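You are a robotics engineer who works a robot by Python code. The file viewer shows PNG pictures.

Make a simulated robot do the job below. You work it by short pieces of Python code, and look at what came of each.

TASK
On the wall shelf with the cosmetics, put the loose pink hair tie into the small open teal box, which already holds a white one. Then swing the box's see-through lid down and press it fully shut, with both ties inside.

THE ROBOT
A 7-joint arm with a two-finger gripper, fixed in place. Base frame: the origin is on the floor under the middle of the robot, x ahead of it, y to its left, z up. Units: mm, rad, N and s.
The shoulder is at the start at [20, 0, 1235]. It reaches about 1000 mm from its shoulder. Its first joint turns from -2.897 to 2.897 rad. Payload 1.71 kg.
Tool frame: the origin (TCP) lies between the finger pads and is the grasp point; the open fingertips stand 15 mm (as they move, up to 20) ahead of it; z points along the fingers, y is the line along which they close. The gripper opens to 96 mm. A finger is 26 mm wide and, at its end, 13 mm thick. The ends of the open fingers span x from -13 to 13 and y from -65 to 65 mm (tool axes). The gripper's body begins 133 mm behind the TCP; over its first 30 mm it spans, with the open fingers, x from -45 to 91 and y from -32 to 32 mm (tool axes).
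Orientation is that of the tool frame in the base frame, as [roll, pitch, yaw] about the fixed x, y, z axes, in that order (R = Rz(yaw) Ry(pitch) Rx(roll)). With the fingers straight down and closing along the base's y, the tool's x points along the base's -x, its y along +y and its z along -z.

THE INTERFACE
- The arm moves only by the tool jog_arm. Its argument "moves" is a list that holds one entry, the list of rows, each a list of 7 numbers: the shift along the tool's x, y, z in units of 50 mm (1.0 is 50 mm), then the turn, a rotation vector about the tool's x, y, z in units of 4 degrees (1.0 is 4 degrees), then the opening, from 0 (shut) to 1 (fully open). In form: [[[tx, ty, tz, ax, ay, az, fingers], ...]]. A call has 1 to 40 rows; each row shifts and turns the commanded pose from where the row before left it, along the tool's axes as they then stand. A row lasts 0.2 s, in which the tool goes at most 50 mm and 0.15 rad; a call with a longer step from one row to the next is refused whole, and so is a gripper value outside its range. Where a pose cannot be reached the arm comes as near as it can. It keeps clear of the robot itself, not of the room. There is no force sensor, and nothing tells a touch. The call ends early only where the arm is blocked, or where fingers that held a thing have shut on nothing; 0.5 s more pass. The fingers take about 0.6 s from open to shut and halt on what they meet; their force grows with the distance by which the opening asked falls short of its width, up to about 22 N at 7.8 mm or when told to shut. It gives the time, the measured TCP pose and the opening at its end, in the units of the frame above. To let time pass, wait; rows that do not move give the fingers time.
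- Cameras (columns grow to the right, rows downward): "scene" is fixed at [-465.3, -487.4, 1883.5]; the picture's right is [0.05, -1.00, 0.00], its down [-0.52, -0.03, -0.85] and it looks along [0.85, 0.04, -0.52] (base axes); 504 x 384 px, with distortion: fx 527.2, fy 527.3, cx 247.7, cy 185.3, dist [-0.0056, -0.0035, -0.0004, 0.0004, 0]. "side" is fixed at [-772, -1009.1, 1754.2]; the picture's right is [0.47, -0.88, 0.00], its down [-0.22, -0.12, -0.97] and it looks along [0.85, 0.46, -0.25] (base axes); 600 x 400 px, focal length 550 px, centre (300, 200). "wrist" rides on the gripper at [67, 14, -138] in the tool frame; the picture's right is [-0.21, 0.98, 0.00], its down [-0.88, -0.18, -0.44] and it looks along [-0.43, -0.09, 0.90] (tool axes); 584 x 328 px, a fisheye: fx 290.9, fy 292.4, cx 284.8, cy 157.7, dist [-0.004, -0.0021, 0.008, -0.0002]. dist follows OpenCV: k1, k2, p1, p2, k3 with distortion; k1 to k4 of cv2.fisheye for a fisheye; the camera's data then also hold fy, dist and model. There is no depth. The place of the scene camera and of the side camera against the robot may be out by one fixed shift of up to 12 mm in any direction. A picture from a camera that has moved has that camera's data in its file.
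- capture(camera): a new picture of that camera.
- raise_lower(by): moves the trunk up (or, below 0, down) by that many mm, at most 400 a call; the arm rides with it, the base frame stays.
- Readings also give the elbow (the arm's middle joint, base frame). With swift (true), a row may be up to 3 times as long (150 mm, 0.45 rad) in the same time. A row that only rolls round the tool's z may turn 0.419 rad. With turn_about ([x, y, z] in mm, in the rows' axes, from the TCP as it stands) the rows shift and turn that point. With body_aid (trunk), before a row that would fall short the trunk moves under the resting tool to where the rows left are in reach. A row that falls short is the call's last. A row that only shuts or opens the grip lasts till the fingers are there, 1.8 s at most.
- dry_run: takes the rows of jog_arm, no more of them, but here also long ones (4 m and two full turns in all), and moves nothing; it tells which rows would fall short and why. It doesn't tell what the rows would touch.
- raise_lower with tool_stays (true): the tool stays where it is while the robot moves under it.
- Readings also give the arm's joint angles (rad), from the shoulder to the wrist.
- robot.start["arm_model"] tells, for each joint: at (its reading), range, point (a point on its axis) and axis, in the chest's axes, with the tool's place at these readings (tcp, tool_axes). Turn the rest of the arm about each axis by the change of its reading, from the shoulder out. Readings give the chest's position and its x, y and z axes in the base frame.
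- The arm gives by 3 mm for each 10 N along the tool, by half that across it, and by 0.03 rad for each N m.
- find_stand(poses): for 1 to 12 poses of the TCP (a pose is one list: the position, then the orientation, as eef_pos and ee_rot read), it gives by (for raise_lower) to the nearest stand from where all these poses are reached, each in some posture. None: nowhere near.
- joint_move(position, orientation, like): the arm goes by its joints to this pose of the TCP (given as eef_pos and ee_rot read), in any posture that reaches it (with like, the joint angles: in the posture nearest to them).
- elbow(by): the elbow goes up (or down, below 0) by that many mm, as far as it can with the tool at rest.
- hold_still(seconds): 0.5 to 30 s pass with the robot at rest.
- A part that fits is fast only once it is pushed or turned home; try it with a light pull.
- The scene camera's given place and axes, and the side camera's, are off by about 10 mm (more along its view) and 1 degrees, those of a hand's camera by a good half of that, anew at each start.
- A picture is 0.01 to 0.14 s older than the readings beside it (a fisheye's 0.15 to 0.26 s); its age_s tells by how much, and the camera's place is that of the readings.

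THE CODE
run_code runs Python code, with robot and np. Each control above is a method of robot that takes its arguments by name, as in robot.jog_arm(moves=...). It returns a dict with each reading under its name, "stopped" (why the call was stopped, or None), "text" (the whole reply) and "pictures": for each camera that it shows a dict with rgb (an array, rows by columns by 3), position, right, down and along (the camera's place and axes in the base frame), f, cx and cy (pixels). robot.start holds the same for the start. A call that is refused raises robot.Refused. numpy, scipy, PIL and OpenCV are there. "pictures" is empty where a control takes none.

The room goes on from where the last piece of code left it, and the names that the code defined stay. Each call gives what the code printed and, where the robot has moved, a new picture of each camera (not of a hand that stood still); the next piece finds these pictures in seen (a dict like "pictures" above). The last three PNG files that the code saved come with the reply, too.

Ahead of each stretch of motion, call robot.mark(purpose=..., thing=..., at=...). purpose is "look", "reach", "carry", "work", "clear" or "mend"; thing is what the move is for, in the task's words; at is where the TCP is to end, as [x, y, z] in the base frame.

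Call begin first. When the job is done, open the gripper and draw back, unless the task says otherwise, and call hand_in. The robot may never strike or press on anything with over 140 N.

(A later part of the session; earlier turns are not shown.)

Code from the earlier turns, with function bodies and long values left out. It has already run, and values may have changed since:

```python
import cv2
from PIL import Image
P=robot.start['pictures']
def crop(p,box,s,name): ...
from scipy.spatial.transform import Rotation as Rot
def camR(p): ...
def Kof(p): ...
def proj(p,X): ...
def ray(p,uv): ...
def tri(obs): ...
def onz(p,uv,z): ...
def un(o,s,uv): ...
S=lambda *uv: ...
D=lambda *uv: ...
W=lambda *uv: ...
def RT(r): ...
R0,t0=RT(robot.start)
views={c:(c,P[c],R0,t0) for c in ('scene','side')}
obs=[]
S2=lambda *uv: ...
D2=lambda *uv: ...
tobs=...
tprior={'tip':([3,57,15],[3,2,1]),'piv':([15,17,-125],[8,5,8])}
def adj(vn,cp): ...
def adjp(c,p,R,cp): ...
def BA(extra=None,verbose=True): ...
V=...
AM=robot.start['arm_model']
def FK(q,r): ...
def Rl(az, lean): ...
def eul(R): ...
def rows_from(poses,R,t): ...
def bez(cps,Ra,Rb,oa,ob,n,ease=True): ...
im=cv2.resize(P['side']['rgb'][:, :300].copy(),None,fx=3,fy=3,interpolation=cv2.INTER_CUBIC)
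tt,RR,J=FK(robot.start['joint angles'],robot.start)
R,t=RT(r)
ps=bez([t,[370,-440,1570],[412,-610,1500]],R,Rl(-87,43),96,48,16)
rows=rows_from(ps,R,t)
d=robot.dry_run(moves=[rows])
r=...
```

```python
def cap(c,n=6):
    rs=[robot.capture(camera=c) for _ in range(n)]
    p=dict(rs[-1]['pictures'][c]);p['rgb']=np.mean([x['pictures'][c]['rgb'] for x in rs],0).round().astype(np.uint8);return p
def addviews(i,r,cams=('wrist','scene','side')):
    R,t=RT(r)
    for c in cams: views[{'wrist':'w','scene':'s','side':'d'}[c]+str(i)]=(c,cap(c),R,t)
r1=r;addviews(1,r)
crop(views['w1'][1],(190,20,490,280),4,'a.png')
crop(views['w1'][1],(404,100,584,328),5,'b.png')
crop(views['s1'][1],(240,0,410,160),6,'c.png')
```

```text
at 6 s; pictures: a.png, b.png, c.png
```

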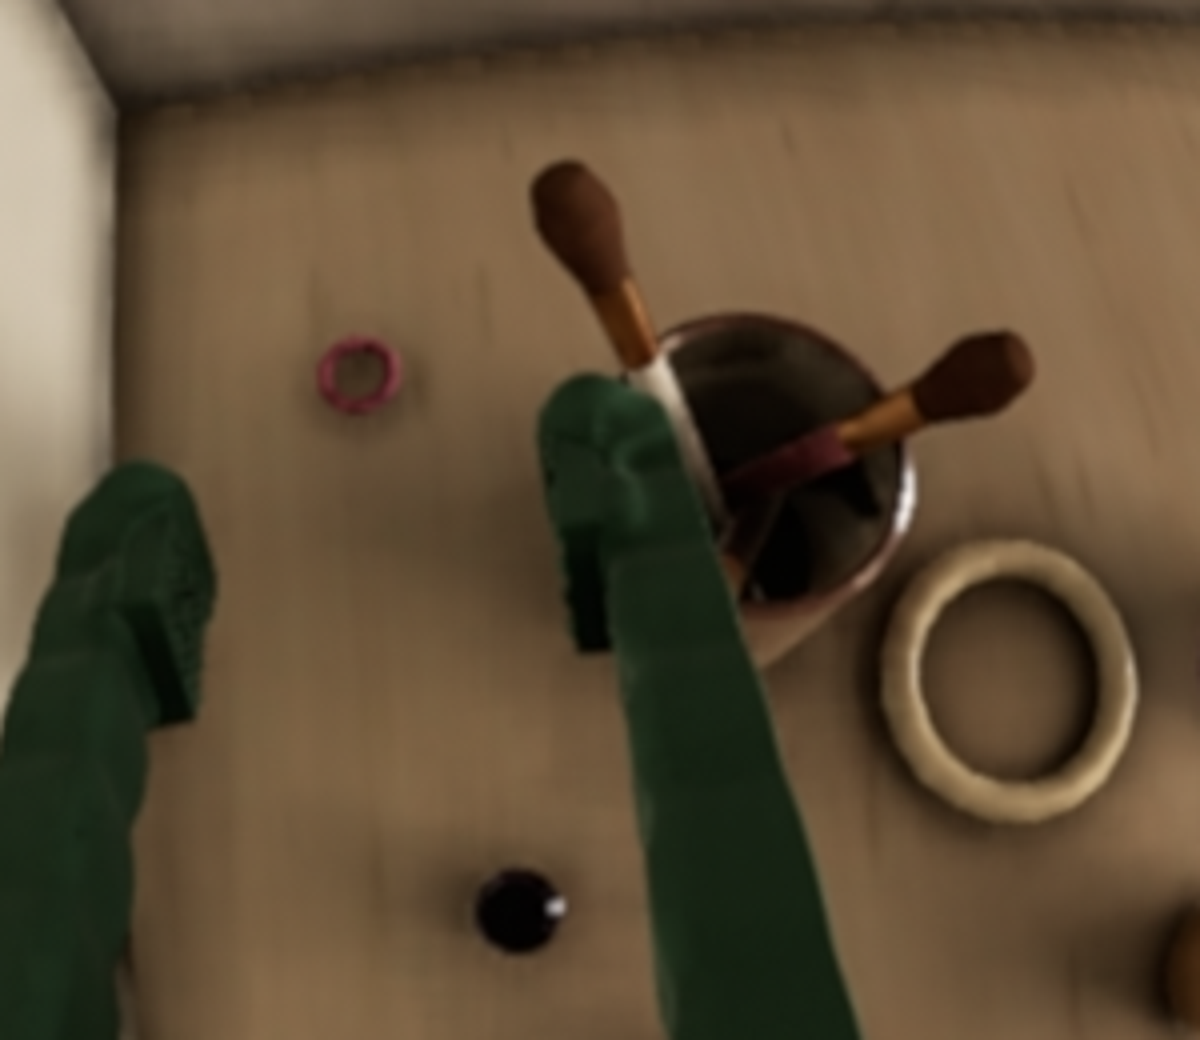

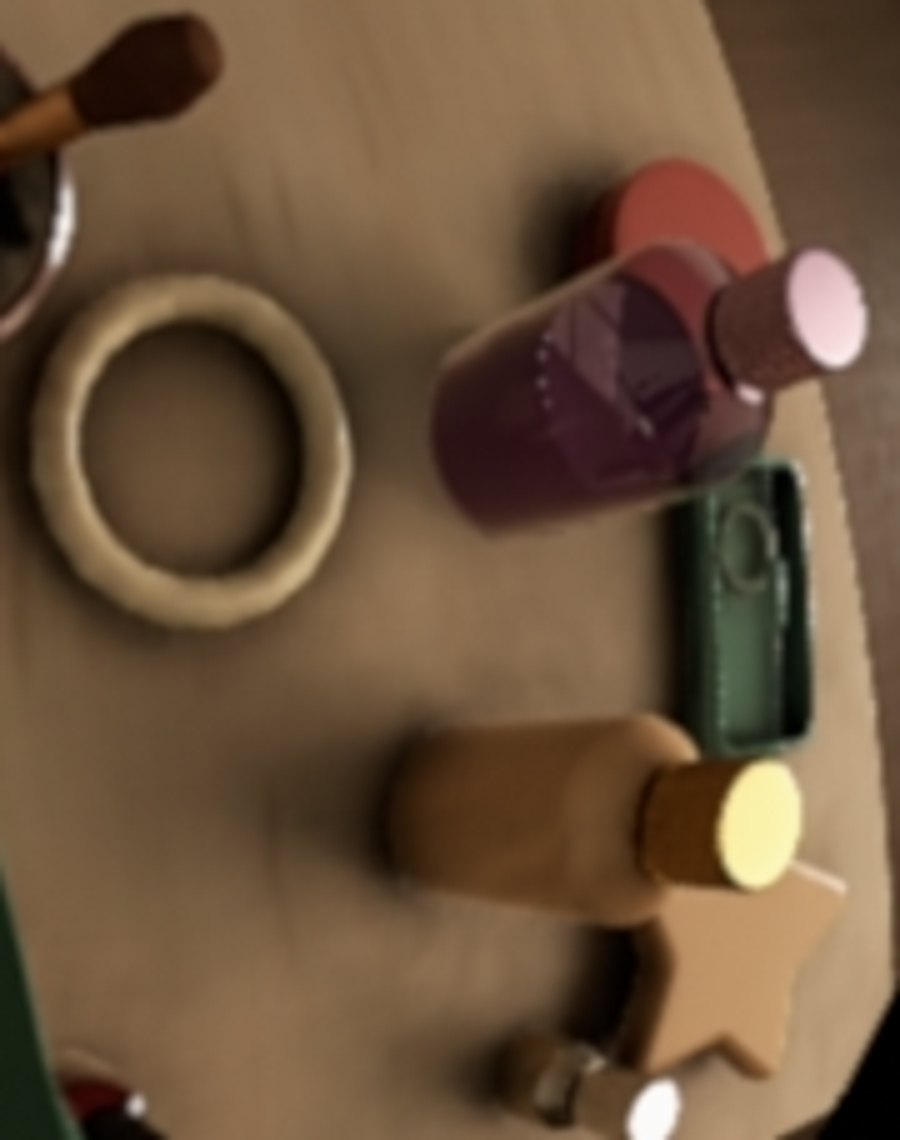

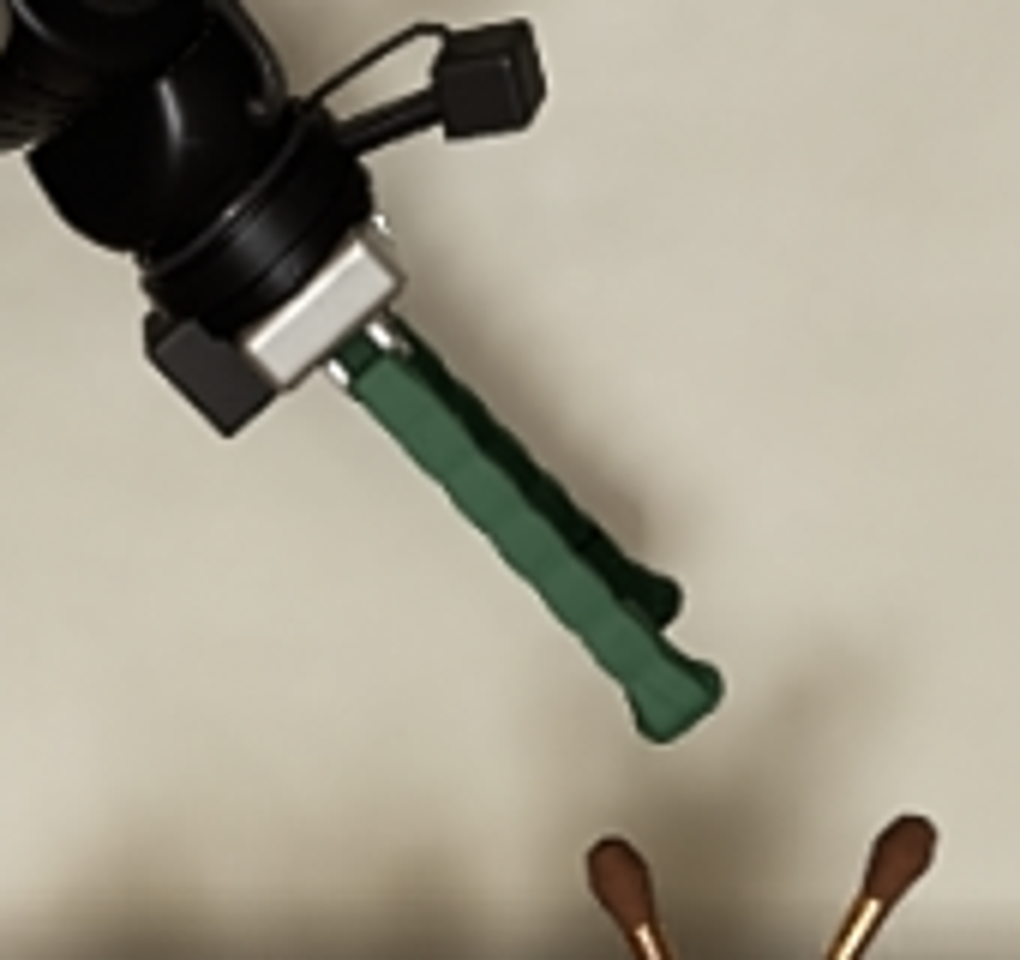

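```python
A=lambda *uv:un((190,20),4,uv);B=lambda *uv:un((404,100),5,uv)
obs+= [('w1','pink',A(360,375),.5),('w1','brushR',A(577,212),1.2),('w1','brushM',A(980,372),1.2),('w1','purpletop',A(518,913),1),
('w1','violetcap',B(827,308),.6),('w1','goldcap',B(760,824),.6),('w1','lip',B(654,1112),.8),('w1','white',B(746,546),.7),
('w1','corner',A(120,110),1.2),('scene','corner',np.array([445.5,166]),1),('w0','corner',W(366,1150),1.5),
('w1','bangle',A(1010,681),.6),('w0','bangle',W(448,716),1),('scene','bangle',S(570,474),1.2)]
ex=lambda X:[(X['pink'][2]+2-X['white'][2])/1.,(X['greentop'][2]-X['purpletop'][2])/1,(X['lidL'][2]-X['lidR'][2])/.5,(X['pink'][2]-2-X['corner'][2])/1.]
cp,T,X,V=BA(ex)
zs=X['pink'][2]-2
for uv in [A(115,400),A(125,1000),A(317,375),A(403,375),A(360,336),A(360,414),A(333,375),A(386,375)]: print(onz(V['w1'],uv,zs+1))
def overlay(p,box,s,name,P3=(),sph=(),gam=1.0,lines=()):
    im=np.array(Image.fromarray((255*(p['rgb']/255.)**gam).astype(np.uint8)).crop(box).resize(((box[2]-box[0])*s,(box[3]-box[1])*s),Image.BICUBIC))
    U=lambda X:((proj(p,X)-box[:2]+.5)*s-.5)
    for X_ in P3: cv2.circle(im,tuple(int(v) for v in U(X_)[0].round()),3,(255,0,0),-1)
    for c,rad in sph:
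        d=c-p['position'];d/=np.linalg.norm(d);a=np.cross(d,[.3,.5,.8]);a/=np.linalg.norm(a);b=np.cross(d,a)
        th=np.linspace(0,6.283,40);cv2.polylines(im,[U(c+rad*(np.outer(np.cos(th),a)+np.outer(np.sin(th),b))).round().astype(np.int32)],True,(255,255,0),1)
    for L in lines: cv2.polylines(im,[U(np.array(L)).round().astype(np.int32)],False,(255,0,255),1)
    Image.fromarray(im).save(name)
R,t=RT(r1)
sp=[(t+R@[sx*6.5,sy*31.5,12.5],6.5) for sx in(1,-1) for sy in(1,-1)]
overlay(V['s1'],(325,85,375,135),18,'a.png',[t],sp,.6)
overlay(V['w1'],(190,95,390,225),6,'b.png',[t],sp,.6)
overlay(V['d1'],(370,145,420,195),18,'c.png',[t],sp,.6)
```

```text
scene [-5.57  2.47 -7.39] [ 0.66  0.37 -0.13]
side [ 3.55  1.01 -4.66] [-0.16 -0.37  0.21]
wrist [-1.22 -0.52  0.7 ] [ 0.03  0.03 -0.34]
{'piv': array([  11.27,   17.66, -124.42]), 'tip': array([ 4.88, 57.36, 14.96])} 13.48731313300747
bangle [ 249.93 -604.67 1325.25] [1.3  1.72 2.5 ] [0.3, 1.3, 0.8]
brushL [ 361.01 -608.85 1445.33] [1.58 1.7  1.96] [0.2, 0.3, 0.2]
brushM [ 290.19 -654.35 1435.77] [1.31 1.78 1.87] [0.2, 0.3, 0.2, 0.6]
brushR [ 370.   -692.52 1449.3 ] [1.3  2.01 1.95] [0.1, 0.3, 0.3, 0.6]
compact [  88.09 -622.68 1340.83] [1.93 2.02 2.29] [0.2, 0.5, 0.4]
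corner [ 509.91 -849.16 1322.85] [2.52 3.46 2.51] [0.4, 0.2, 1.2]
cuptop [ 334.25 -651.67 1407.93] [3.31 1.88 2.49] [0.2, 0.2]
goldcap [ 188.59 -506.51 1432.67] [1.39 1.24 1.7 ] [0.5, 0.0, 0.3, 0.0]
greentop [ 383.83 -452.76 1382.4 ] [1.58 1.13 2.01] [0.1, 0.2, 0.0]
lidL [ 125.46 -502.53 1373.12] [1.79 1.52 1.96] [0.8, 0.3, 0.7]
lidR [ 113.94 -578.38 1373.21] [1.78 1.83 1.97] [0.7, 0.2, 0.6]
lip [ 170.9  -433.13 1374.4 ] [1.44 1.19 1.86] [0.2, 0.5, 0.2, 0.5]
pink [ 430.09 -724.11 1324.91] [1.23 2.16 2.32] [0.3, 0.3, 0.2]
purpletop [ 399.37 -561.81 1382.44] [1.1  1.33 2.02] [0.1, 0.1, 0.3]
starfront [  68.23 -450.97 1336.69] [1.81 1.58 2.08] [0.1, 0.3, 0.1]
starleft [  98.23 -410.22 1337.07] [1.78 1.53 2.09] [0.7, 0.1, 0.5]
tab [ 118.84 -540.38 1375.43] [1.74 1.67 2.1 ] [0.1, 1.0, 0.4]
violetcap [ 155.3  -593.45 1442.46] [1.58 1.62 1.79] [0.4, 0.4, 0.3, 0.2]
white [  79.9  -549.57 1327.65] [1.75 1.79 2.11] [0.3, 0.1, 0.2, 0.0]
[ 510.04 -728.84 1323.91]
[ 514.73 -543.75 1323.91]
[ 443.62 -726.42 1323.91]
[ 417.02 -722.24 1323.91]
[ 429.11 -737.72 1323.91]
[ 431.33 -711.28 1323.91]
[ 438.61 -725.62 1323.91]
[ 422.23 -723.04 1323.91]
at 6 s; pictures: a.png, b.png, c.png
```

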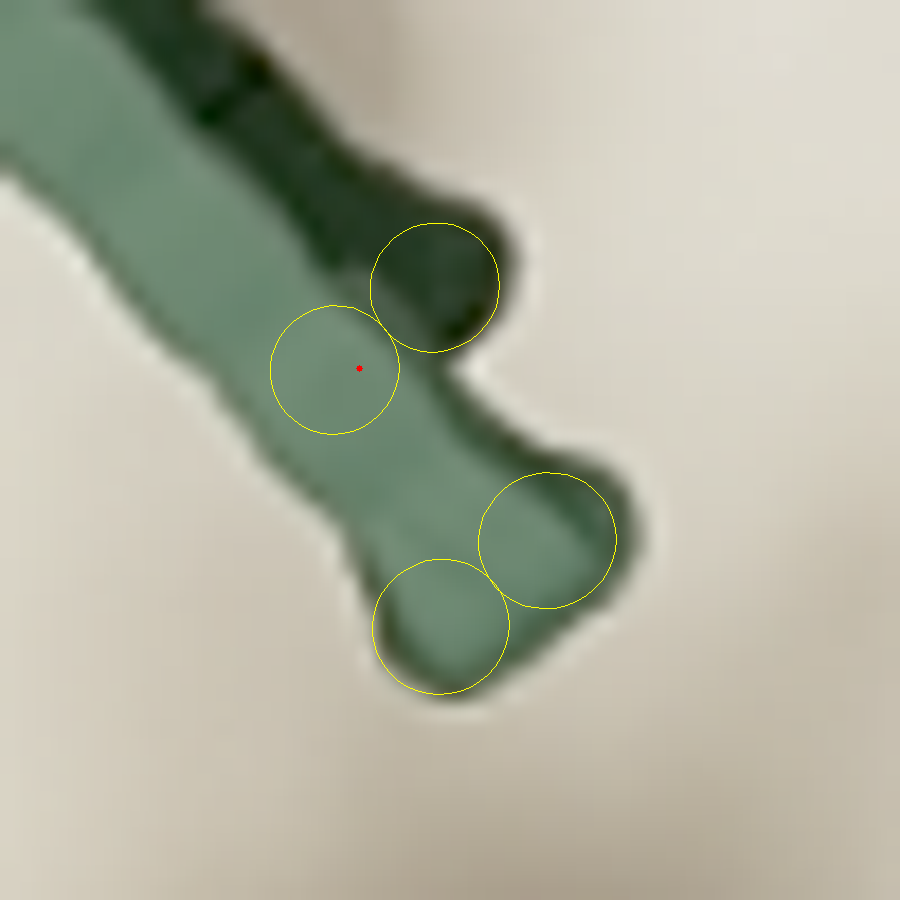

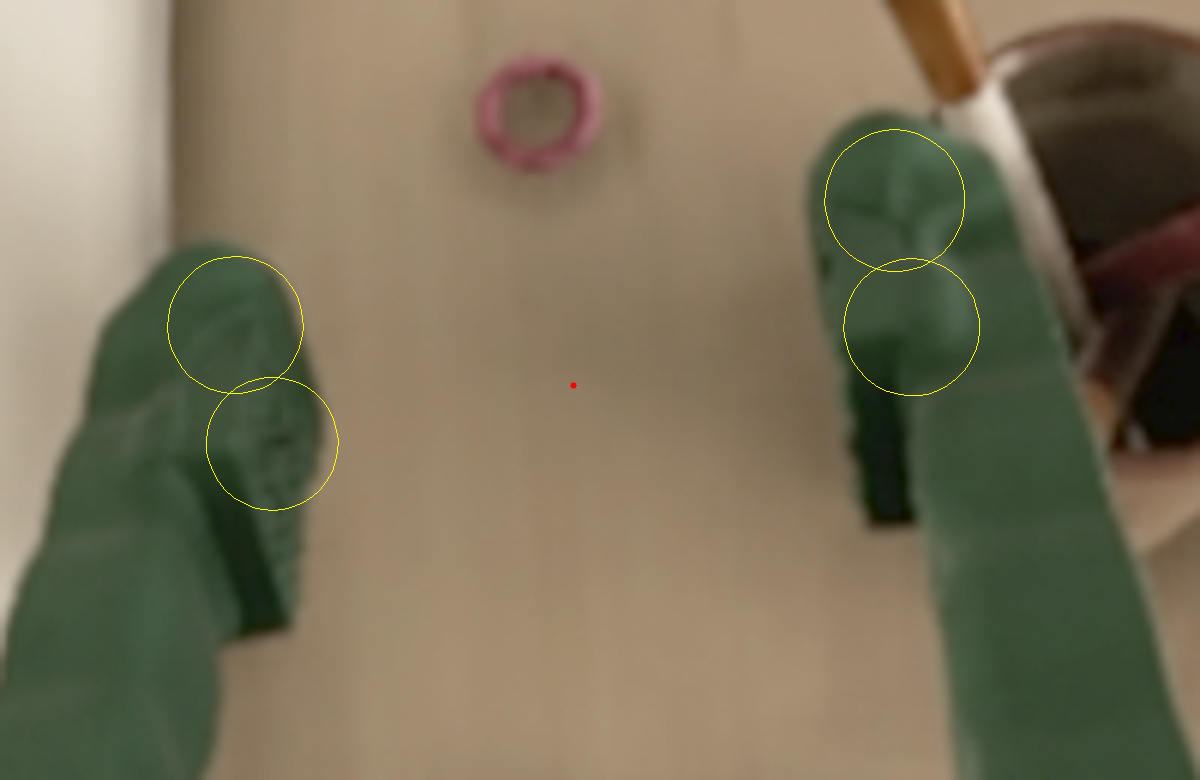

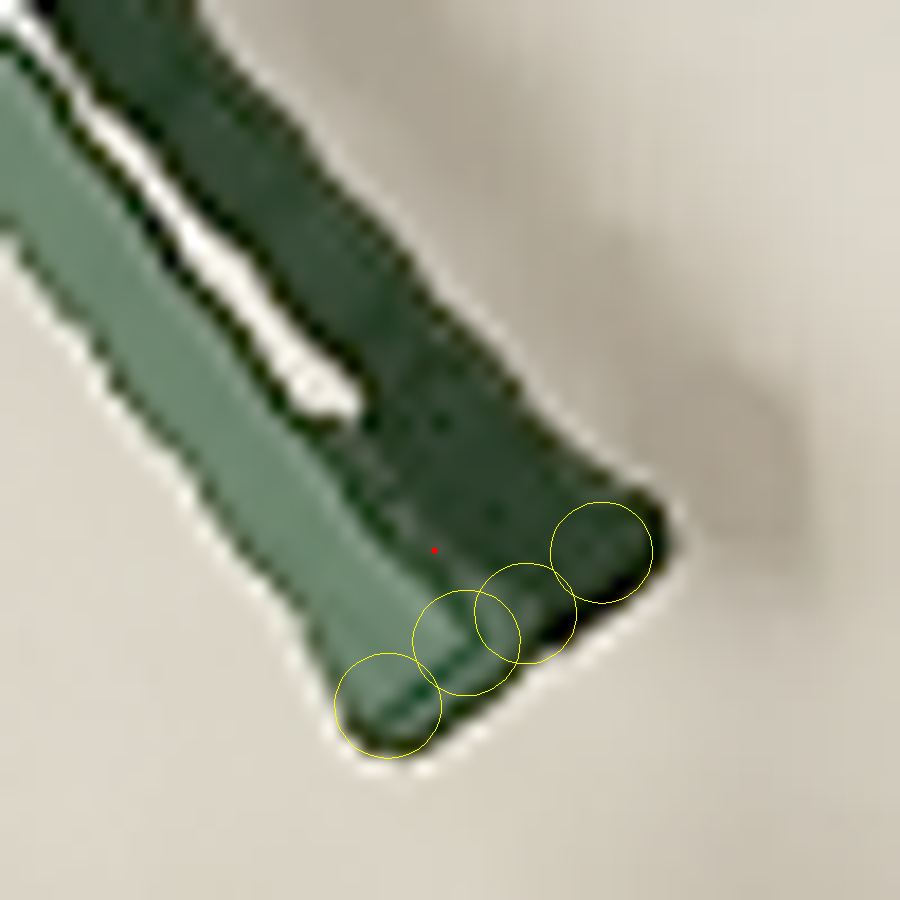

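```python
def go(ps,r,check=True):
    R,t=RT(r);rows=rows_from(ps,R,t)
    if check:
        d=robot.dry_run(moves=[rows])
        if 'every row' not in d['text']: print(d['text']);return r
    r=robot.jog_arm(moves=[rows]);print({k:r[k] for k in('stopped','eef_pos','ee_rot','opening','joint angles','elbow')},'aim',ps[-1][0]);return r
Rg=Rl(-88,41)
robot.mark(purpose="reach",thing="pink hair tie",at=[430,-716,1364])
R,t=RT(r)
r=go(bez([t,[436,-630,1470],[431,-700,1400],[430,-716,1364]],R,Rg,48,42,11),r)
r2=r;addviews(2,r)
crop(views['w2'][1],(200,80,400,220),6,'a.png')
crop(views['s2'][1],(350,120,420,200),12,'b.png')
crop(views['d2'][1],(400,200,465,270),14,'c.png')
```

```text
{'stopped': None, 'eef_pos': [429.7, -717.5, 1363.9], 'ee_rot': [-3.135, -0.709, -1.545], 'opening': 42.6, 'joint angles': [1.014, 0.859, 0.134, 0.724, -0.55, 0.993, -2.381], 'elbow': [197.6, -276.4, 1528.0]} aim [ 430. -716. 1364.]
at 9 s; pictures: scene, wrist, side, a.png, b.png, c.png
```

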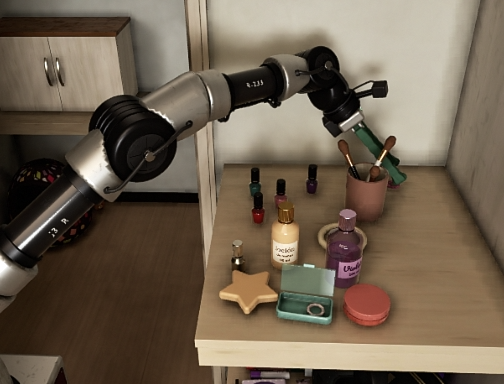

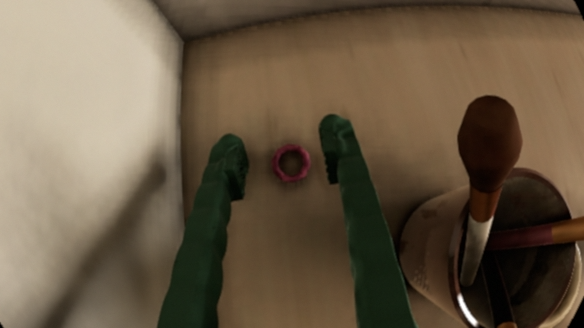

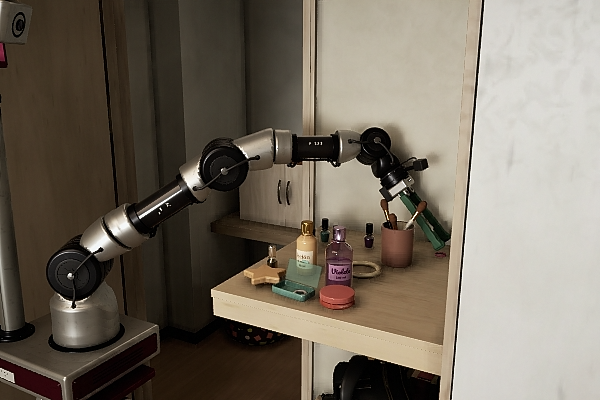

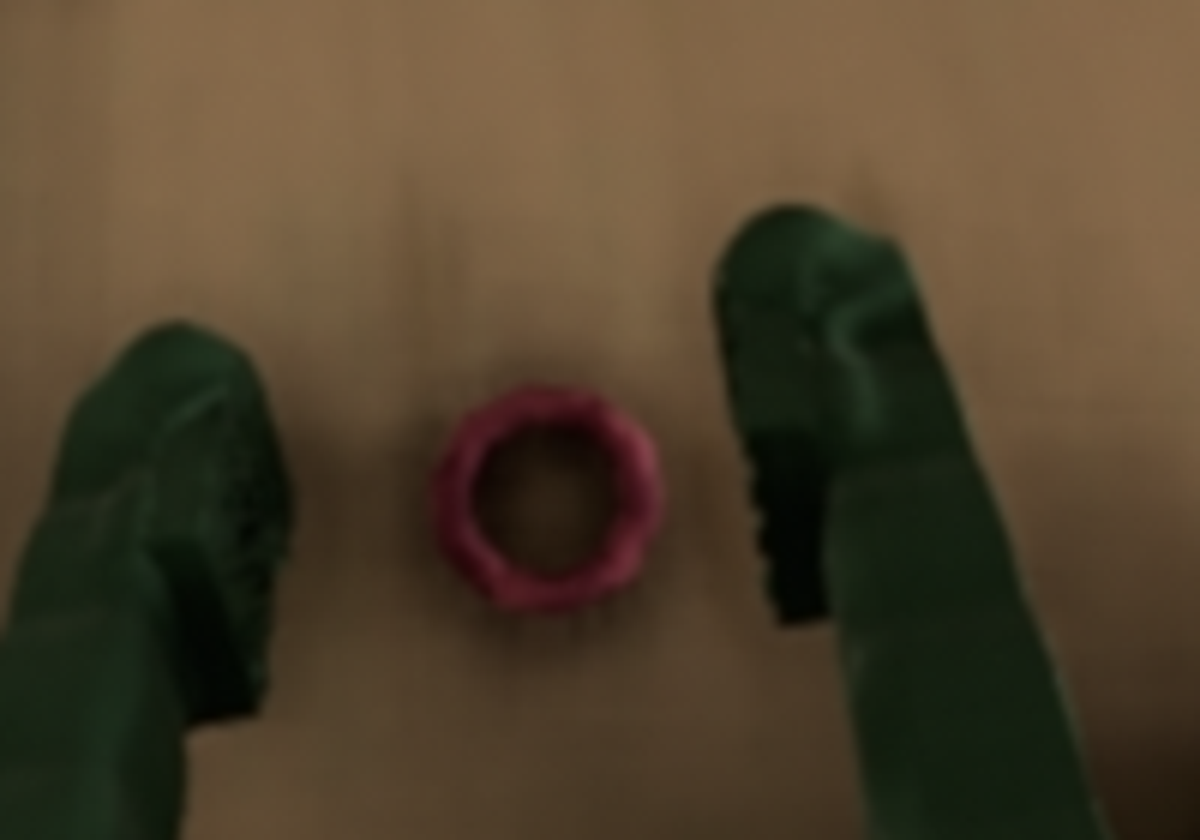

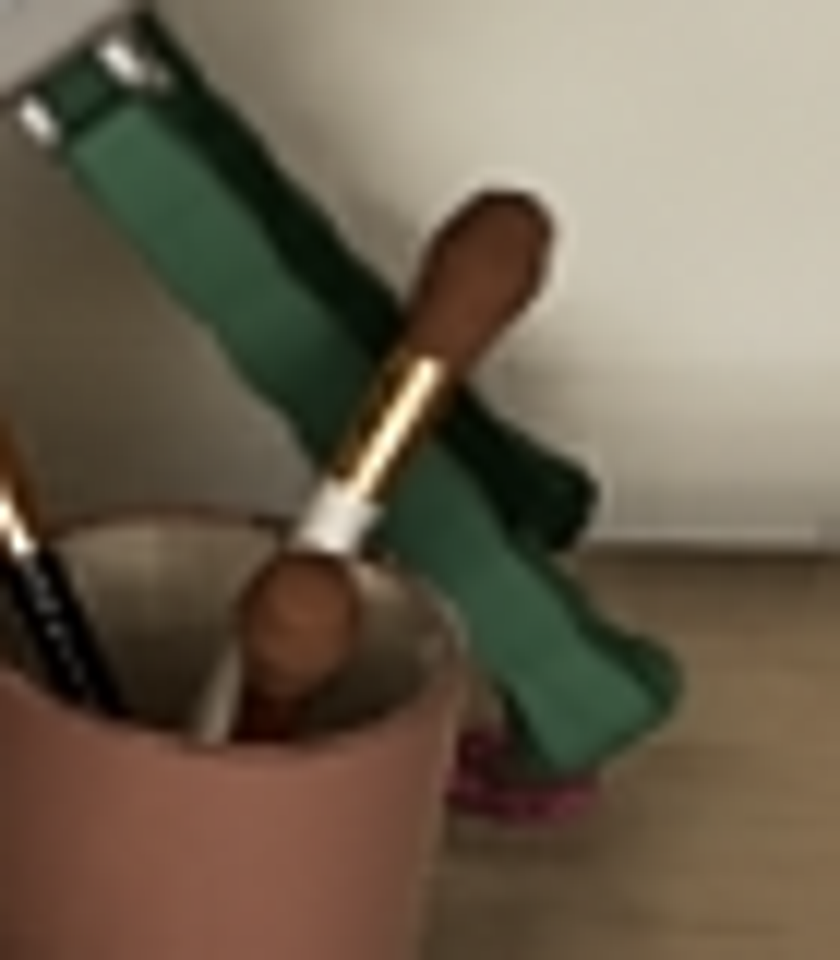

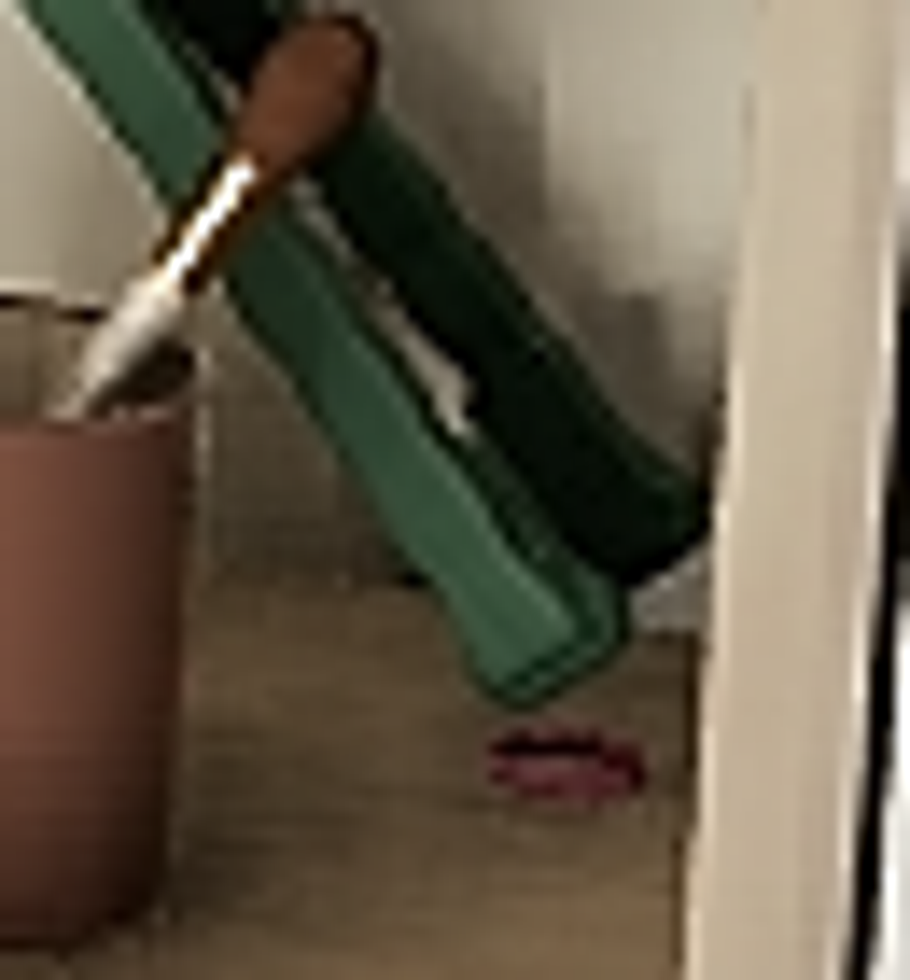

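```python
obs+=[('w2','pink',un((200,80),6,(547,498)),.4),('w2','corner',np.array([184.5,41]),1.5),('w2','brushR',np.array([489,137.]),5)]
tprior.update({'U1':([7.7,31.5,12.5],[.7,1,.7]),'L1':([-7.7,31.5,12.5],[.7,1,.7]),'U2':([7.7,28.5,12.7],[.7,1,.7]),'L2':([-7.7,28.5,12.7],[.7,1,.7])})
tobs+=[('s1','L1',1,un((325,85),18,(448,630))),('s1','U1',1,un((325,85),18,(570,527))),('s1','U1',-1,un((325,85),18,(448,268))),
('d1','L1',1,un((370,145),18,(388,708))),('d1','U1',-1,un((370,145),18,(622,540))),
('s2','U2',1,un((350,120),12,(638,680))),('s2','U2',-1,un((350,120),12,(555,497))),('d2','L2',1,un((400,200),14,(518,667))),('d2','U2',1,un((400,200),14,(590,618)))]
cp,T,X,V=BA(ex)
R,t=RT(r2)
sp=[(t+R@[sx*7.5,sy*28.5,12.7],6.5) for sx in(1,-1) for sy in(1,-1)]
th=np.linspace(0,6.283,40);ring=lambda c,rad:c+rad*np.c_[np.cos(th),np.sin(th),0*th]
overlay(V['w2'],(190,95,390,225),6,'b.png',[t],sp,.6,[ring(X['pink'],13)])
overlay(V['d2'],(415,220,465,270),18,'c.png',[t],sp,.6,[ring(X['pink'],13)])
for z in(1322,1325,1328):
    print(z,np.linalg.norm(onz(V['w2'],un((200,80),6,(452,503)),z)-onz(V['w2'],un((200,80),6,(641,494)),z)),np.linalg.norm(onz(V['w1'],A(325,375),z)-onz(V['w1'],A(394.5,375),z)),onz(V['w2'],un((200,80),6,(547,498)),z))
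```

```text
scene [-4.53  2.48 -9.61] [ 0.79  0.28 -0.17]
side [ 5.54  1.78 -8.9 ] [-0.02 -0.48  0.22]
wrist [-1.43  0.04  2.05] [ 0.02 -0.21 -0.19]
{'L1': array([-7.58, 31.59, 12.63]), 'L2': array([-7.64, 28.46, 12.72]), 'U1': array([ 7.87, 31.72, 12.51]), 'U2': array([ 7.66, 28.66, 12.44]), 'piv': array([  10.72,   17.64, -123.82]), 'tip': array([ 4.74, 57.27, 15.02])} 18.327702472793273
bangle [ 250.37 -603.69 1325.02] [1.16 1.17 1.72] [0.3, 1.3, 0.7]
brushL [ 360.64 -608.13 1445.23] [1.58 0.99 1.22] [0.3, 0.4, 0.3]
brushM [ 290.19 -653.55 1435.28] [1.17 0.97 1.06] [0.3, 0.3, 0.0, 0.7]
brushR [ 369.64 -691.58 1448.93] [1.15 0.92 1.05] [0.2, 0.2, 0.1, 0.7, 2.1]
compact [  88.84 -621.5  1339.99] [1.49 1.39 1.53] [0.2, 0.6, 0.4]
corner [ 509.41 -846.88 1322.36] [1.71 2.   1.42] [0.2, 0.4, 2.0, 1.1]
cuptop [ 334.15 -650.69 1407.48] [3.18 1.05 1.78] [0.2, 0.2]
goldcap [ 189.03 -506.   1432.02] [1.08 0.86 1.03] [0.5, 0.1, 0.4, 0.1]
greentop [ 384.03 -452.34 1382.6 ] [1.55 0.84 1.22] [0.3, 0.1, 0.2]
lidL [ 126.34 -501.61 1372.42] [1.41 1.12 1.22] [0.7, 0.3, 0.7]
lidR [ 114.6  -577.35 1372.49] [1.37 1.3  1.22] [0.6, 0.3, 0.5]
lip [ 171.68 -432.41 1374.07] [1.09 0.93 1.21] [0.2, 0.5, 0.3, 0.7]
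pink [ 430.44 -722.14 1324.46] [0.86 0.81 1.12] [0.7, 0.4, 0.8, 0.3]
purpletop [ 399.15 -561.26 1382.51] [1.06 0.88 1.16] [0.3, 0.2, 0.6]
starfront [  69.47 -449.96 1335.97] [1.3  1.19 1.46] [0.2, 0.4, 0.2]
starleft [  99.47 -409.29 1336.54] [1.3  1.22 1.5 ] [0.8, 0.1, 0.5]
tab [ 119.59 -539.41 1374.7 ] [1.34 1.21 1.42] [0.1, 0.9, 0.4]
violetcap [ 155.71 -592.75 1441.54] [1.27 1.01 1.09] [0.5, 0.3, 0.4, 0.1]
white [  80.82 -548.44 1327.01] [1.27 1.23 1.14] [0.2, 0.1, 0.1, 0.1]
1322 21.32584888327896 21.77290596452258 [ 430.78 -722.54 1322.  ]
1325 20.988084831045178 21.570948603426892 [ 430.51 -721.84 1325.  ]
1328 20.650320778811494 21.3689912423313 [ 430.25 -721.13 1328.  ]
at 9 s; pictures: b.png, c.png
```

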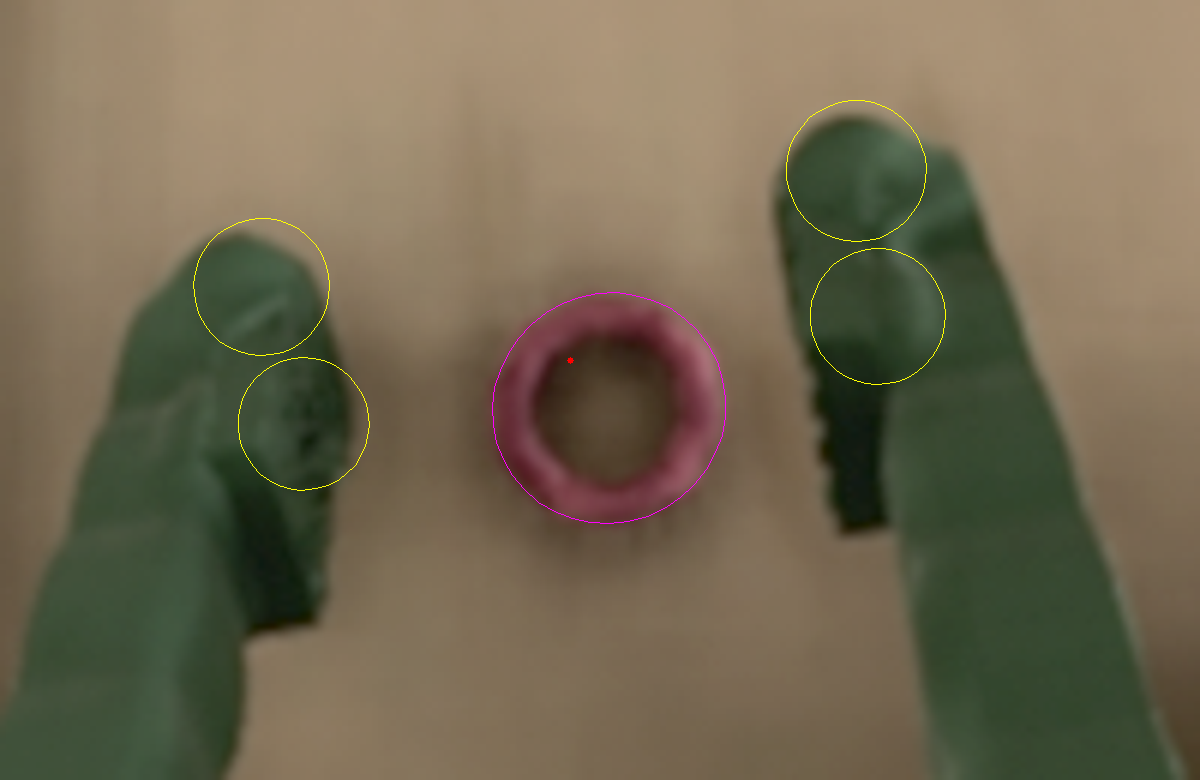

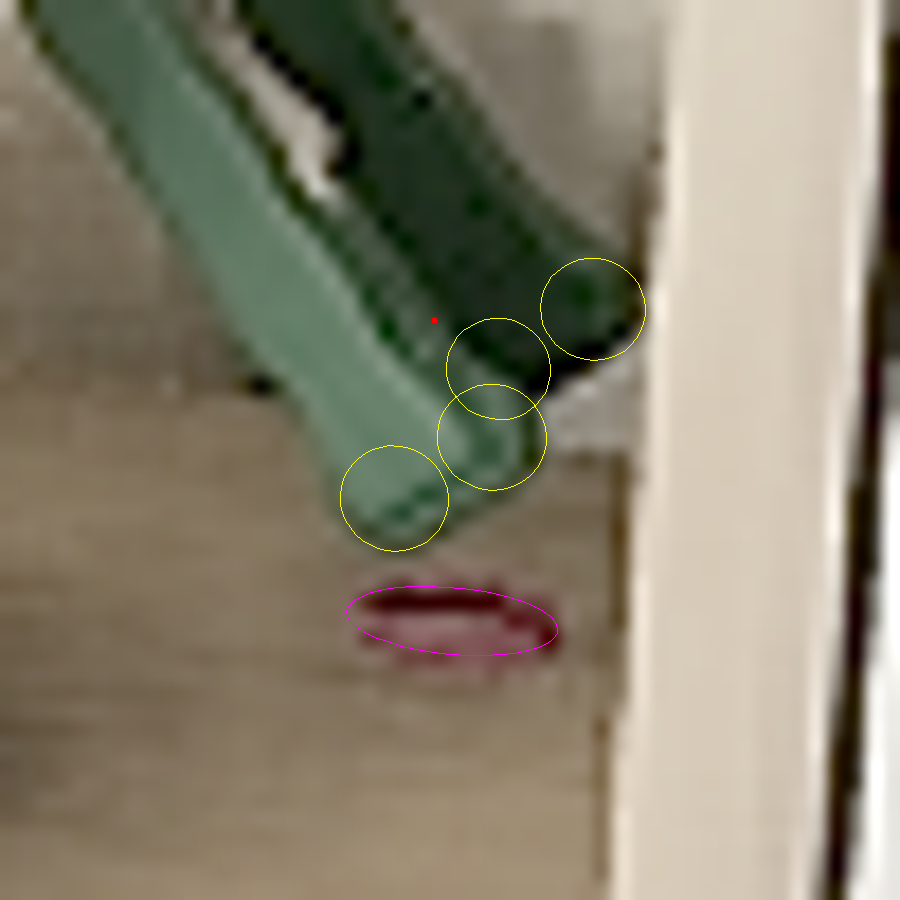

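```python
robot.mark(purpose="reach",thing="pink hair tie",at=[429.7,-720,1342])
R,t=RT(r)
r=go(bez([t,[429.7,-719.8,1342]],R,Rg,42,37,4),r)
r3=r;addviews(3,r)
R,t=RT(r);V={v:adj(v,cp) for v in views}
sp=[(t+R@[sx*7.5,sy*25.5,12.9],6.5) for sx in(1,-1) for sy in(1,-1)]
print([s[0] for s in sp])
overlay(V['w3'],(190,95,390,225),6,'b.png',[t],sp,.6,[ring(X['pink'],13)])
overlay(V['d3'],(415,220,465,270),18,'c.png',[t],sp,.6,[ring(X['pink'],13)])
```

```text
{'stopped': None, 'eef_pos': [429.5, -717.4, 1344.6], 'ee_rot': [3.14, -0.713, -1.533], 'opening': 36.4, 'joint angles': [1.012, 0.85, 0.119, 0.805, -0.565, 0.92, -2.347], 'elbow': [195.6, -277.0, 1532.2]} aim [ 429.7 -719.8 1342. ]
[array([ 404.53, -732.44, 1339.78]), array([ 455.5 , -730.56, 1339.72]), array([ 404.1 , -721.1 , 1329.97]), array([ 455.07, -719.23, 1329.91])]
at 10 s; pictures: scene, wrist, side, b.png, c.png
```

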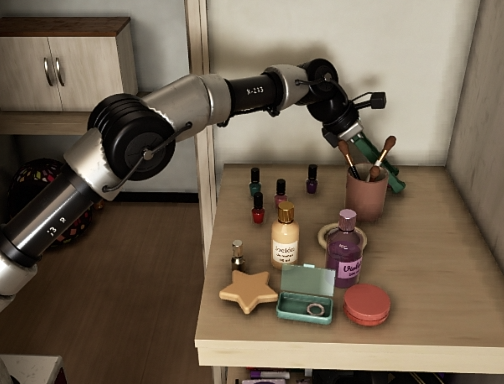

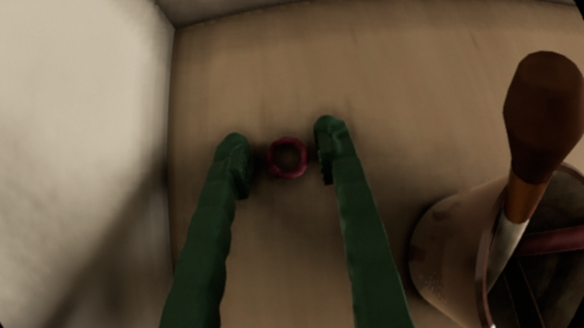

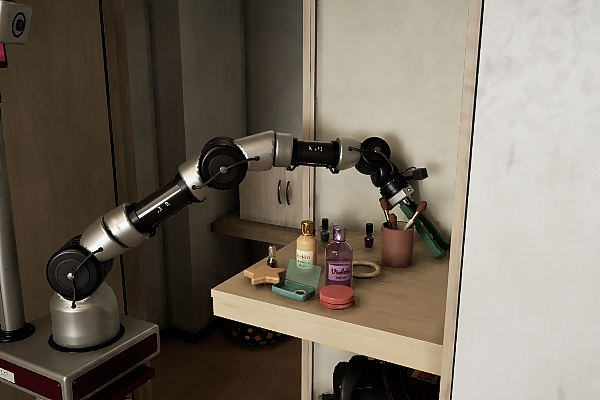

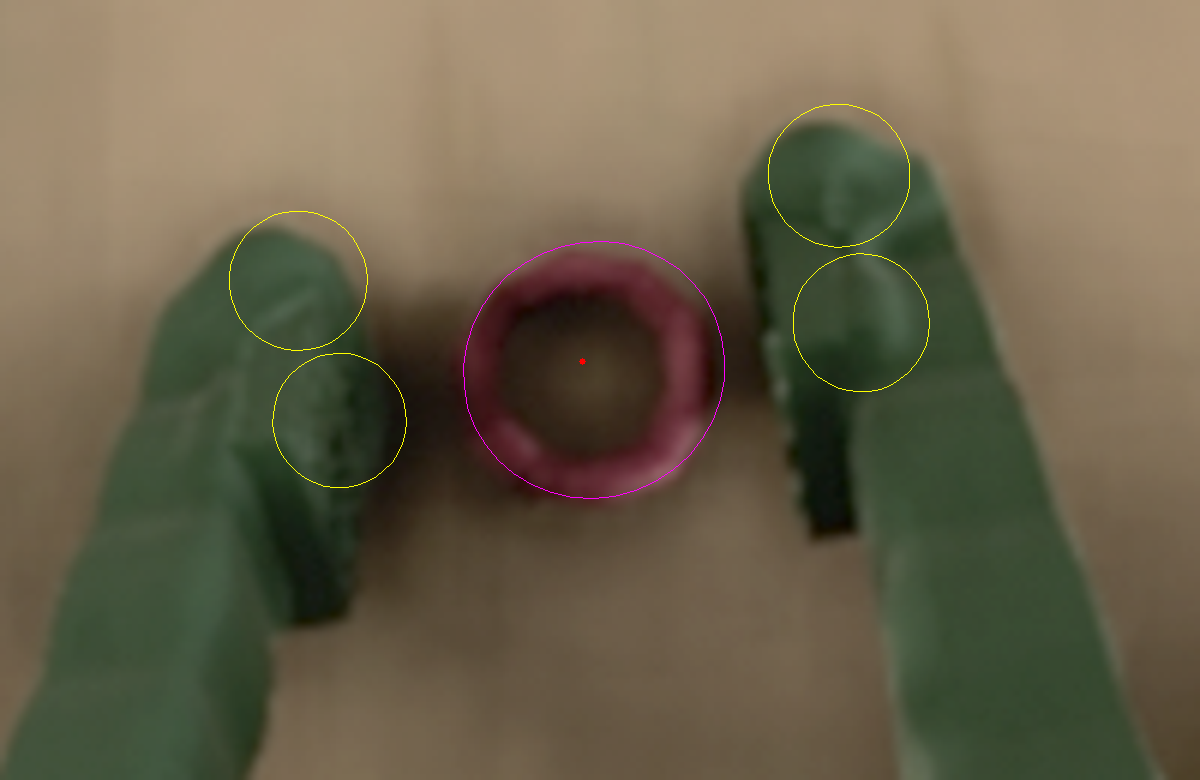

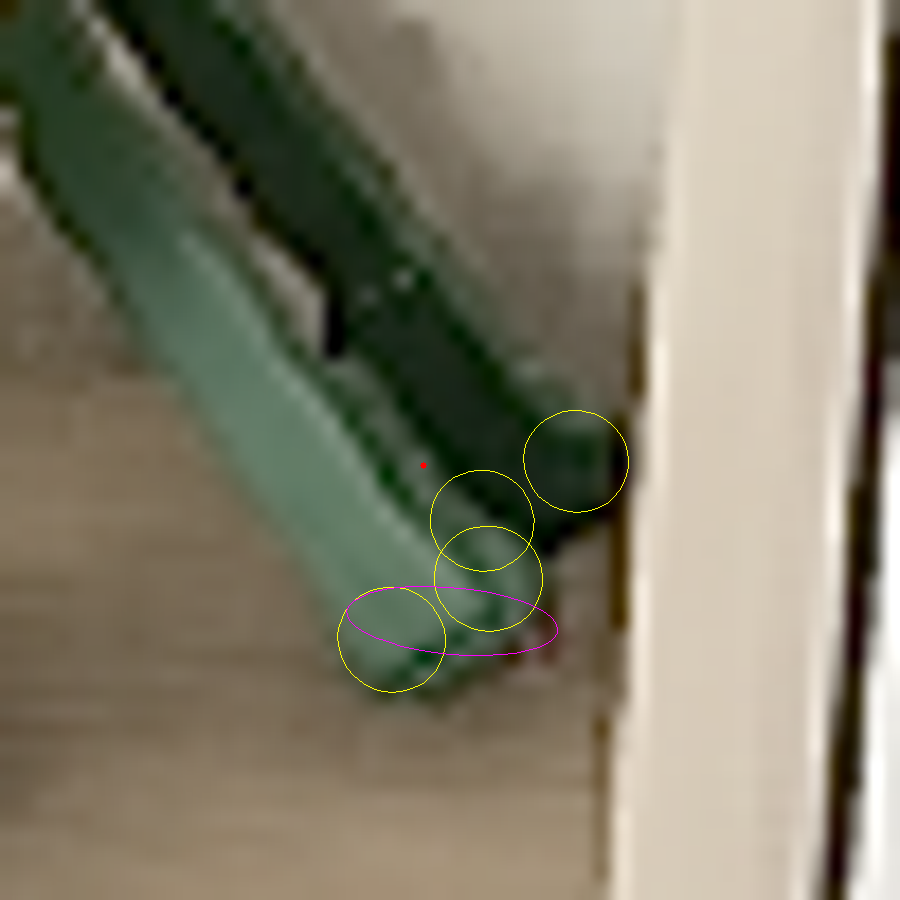

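```python
R,t=RT(r)
p=t+[0,-0.3,-0.7]
r=go([(p,R,31),(p,R,26),(p,R,21),(p,R,16),(p,R,16)],r)
r4=r;addviews(4,r)
R,t=RT(r);V={v:adj(v,cp) for v in views}
overlay(V['w4'],(190,95,390,225),6,'b.png',[t],[],.6,[ring(X['pink'],13)])
overlay(V['d4'],(415,220,465,270),18,'c.png',[t],[],.6)
```

```text
{'stopped': None, 'eef_pos': [431.1, -716.7, 1345.7], 'ee_rot': [3.138, -0.721, -1.53], 'opening': 17.9, 'joint angles': [1.011, 0.85, 0.117, 0.803, -0.569, 0.92, -2.347], 'elbow': [196.0, -279.7, 1535.6]} aim [ 429.5 -717.7 1343.9]
at 12 s; pictures: scene, wrist, side, b.png, c.png
```

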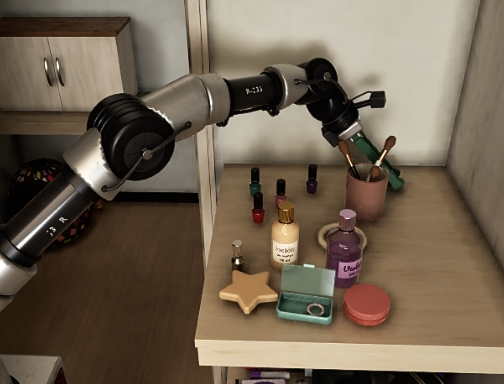

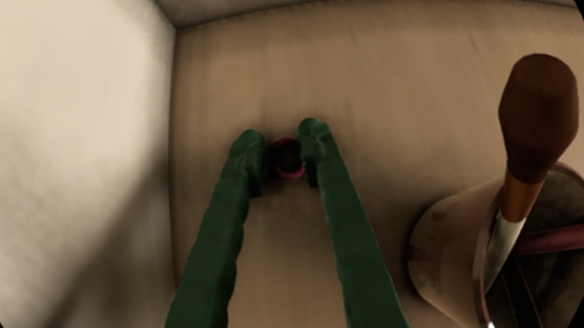

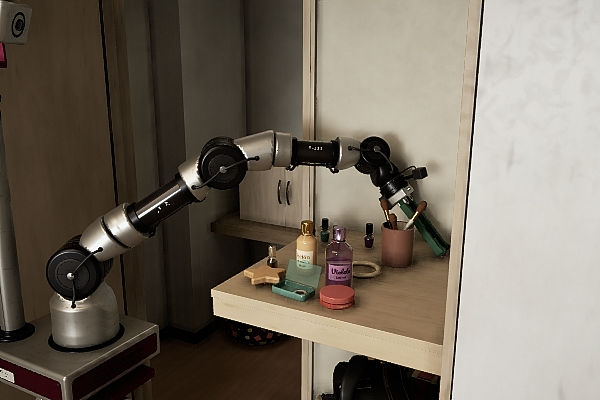

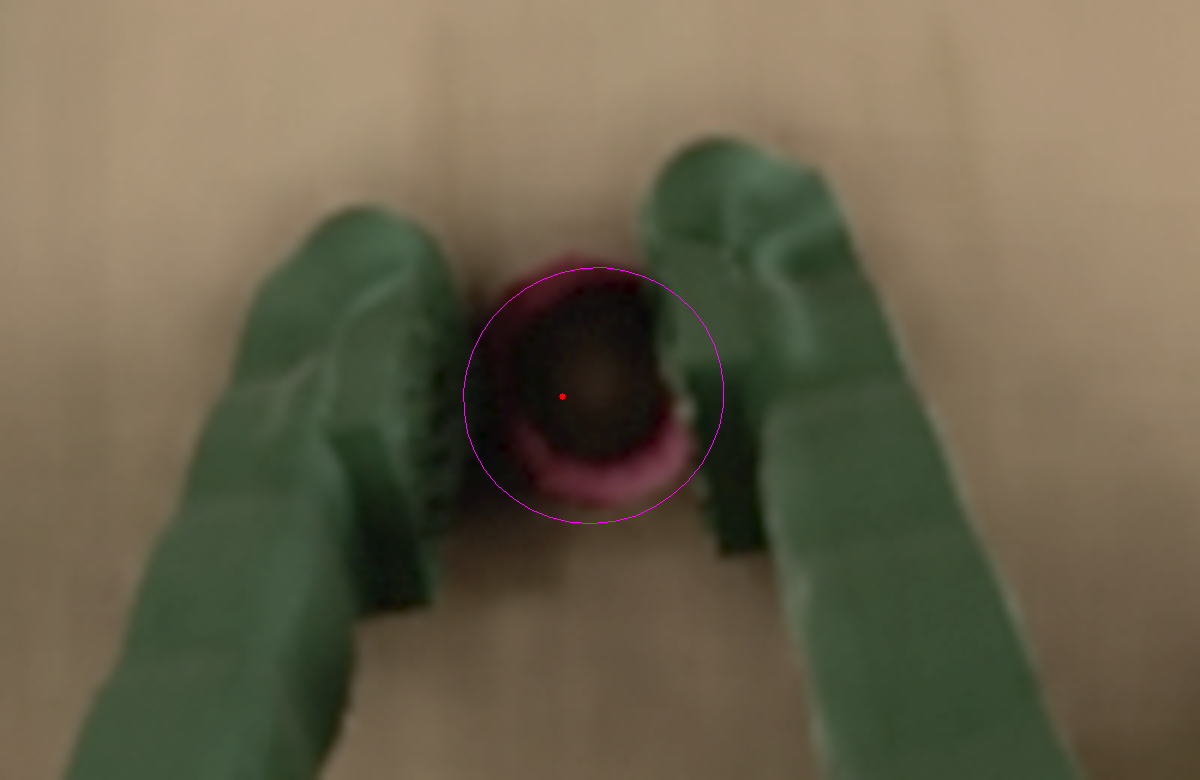

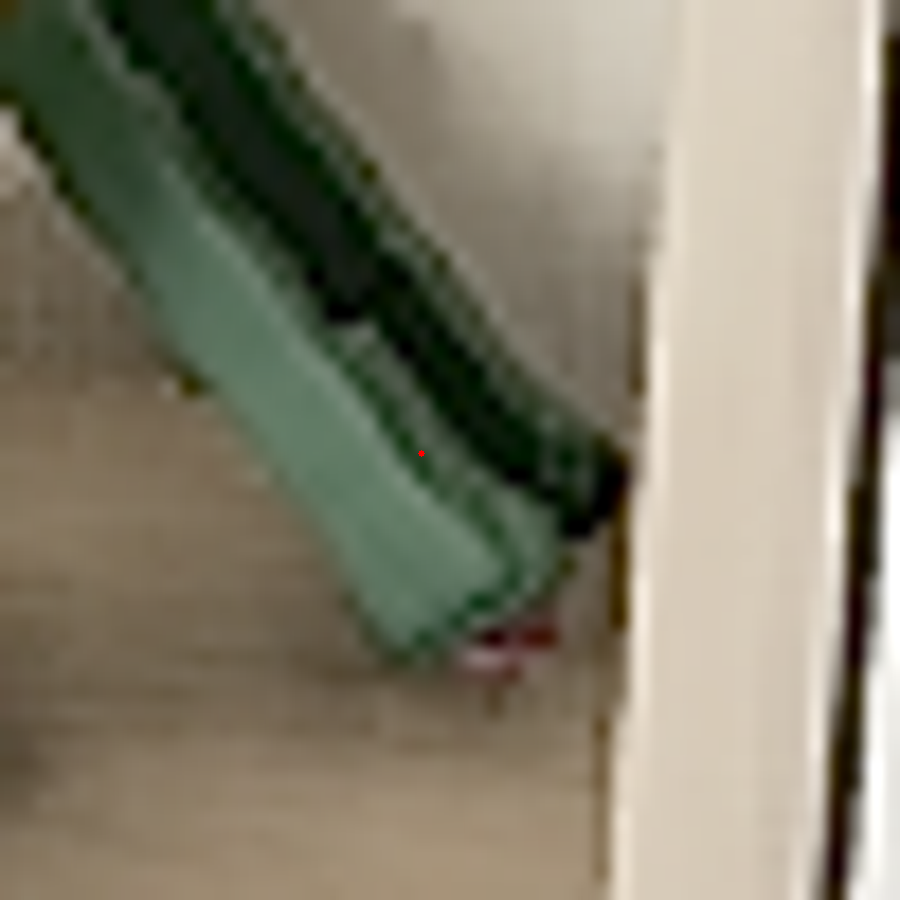

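```python
Ry=Rot.from_rotvec([0,.0165,0]).as_matrix()
ch={'chest axes':r1['chest axes'],'chest position':np.mean([x['chest position'] for x in(r1,r2,r3,r4)],0)}
def fk(r):
    t,R,J=FK(r['joint angles'],ch);return Ry@t,Ry@R
for x in(r1,r2,r3,r4): print(fk(x)[0],x['eef_pos'],fk(x)[0]-x['eef_pos'],x['chest position'],x['trunk travel left (down, up)'])
def shift(a,b,box,init=(0,0)):
    ga=cv2.cvtColor(a['rgb'],cv2.COLOR_RGB2GRAY).astype(np.float32);gb=cv2.cvtColor(b['rgb'],cv2.COLOR_RGB2GRAY).astype(np.float32)
    M=np.float32([[1,0,box[0]+init[0]],[0,1,box[1]+init[1]]])
    c,M=cv2.findTransformECC(ga[box[1]:box[3],box[0]:box[2]],gb,M,cv2.MOTION_TRANSLATION,(3,200,1e-6),None,1);return c,M[:,2]-box[:2]
print(shift(views['d2'][1],views['d3'][1],(384,178,416,200),(0,8)),shift(views['d3'][1],views['d4'][1],(384,186,416,208)))
print(shift(views['s2'][1],views['s3'][1],(335,108,365,130),(-2,10)),shift(views['s3'][1],views['s4'][1],(335,118,365,138)))
R,t=RT(r2);b=t+R@[0,30,-138]
for v in('d2','s2'): print(proj(V[v],b+[0,0,-21.9])-proj(V[v],b))
crop(views['s3'][1],(370,160,415,205),18,'a.png');crop(views['s4'][1],(370,160,415,205),18,'b.png')
overlay(V['w4'],(250,125,330,195),13,'c.png',[],[],.4)
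```

```text
[ 411.81 -612.82 1502.  ] [409.3, -612.3, 1501.2] [ 2.51 -0.52  0.8 ] [21.1, -1.0, 1297.2] [-376.0, 9.0]
[ 430.89 -717.07 1365.02] [429.7, -717.5, 1363.9] [1.19 0.43 1.12] [21.2, -1.0, 1297.2] [-376.0, 9.0]
[ 431.49 -717.99 1344.68] [429.5, -717.4, 1344.6] [ 1.99 -0.59  0.08] [21.2, -0.8, 1297.2] [-376.0, 9.0]
[ 430.93 -718.86 1346.1 ] [431.1, -716.7, 1345.7] [-0.17 -2.16  0.4 ] [21.3, -0.3, 1296.1] [-376.0, 9.0]
(0.9313420600811949, array([-0.2,  9.2])) (0.9678738749941614, array([-0.27, -0.6 ]))
(0.9634689613469894, array([-0.62, 10.66])) (0.9915214620575953, array([-0.34, -0.78]))
[[-0.46  9.46]]
[[-1.1  11.03]]
at 12 s; pictures: a.png, b.png, c.png
```

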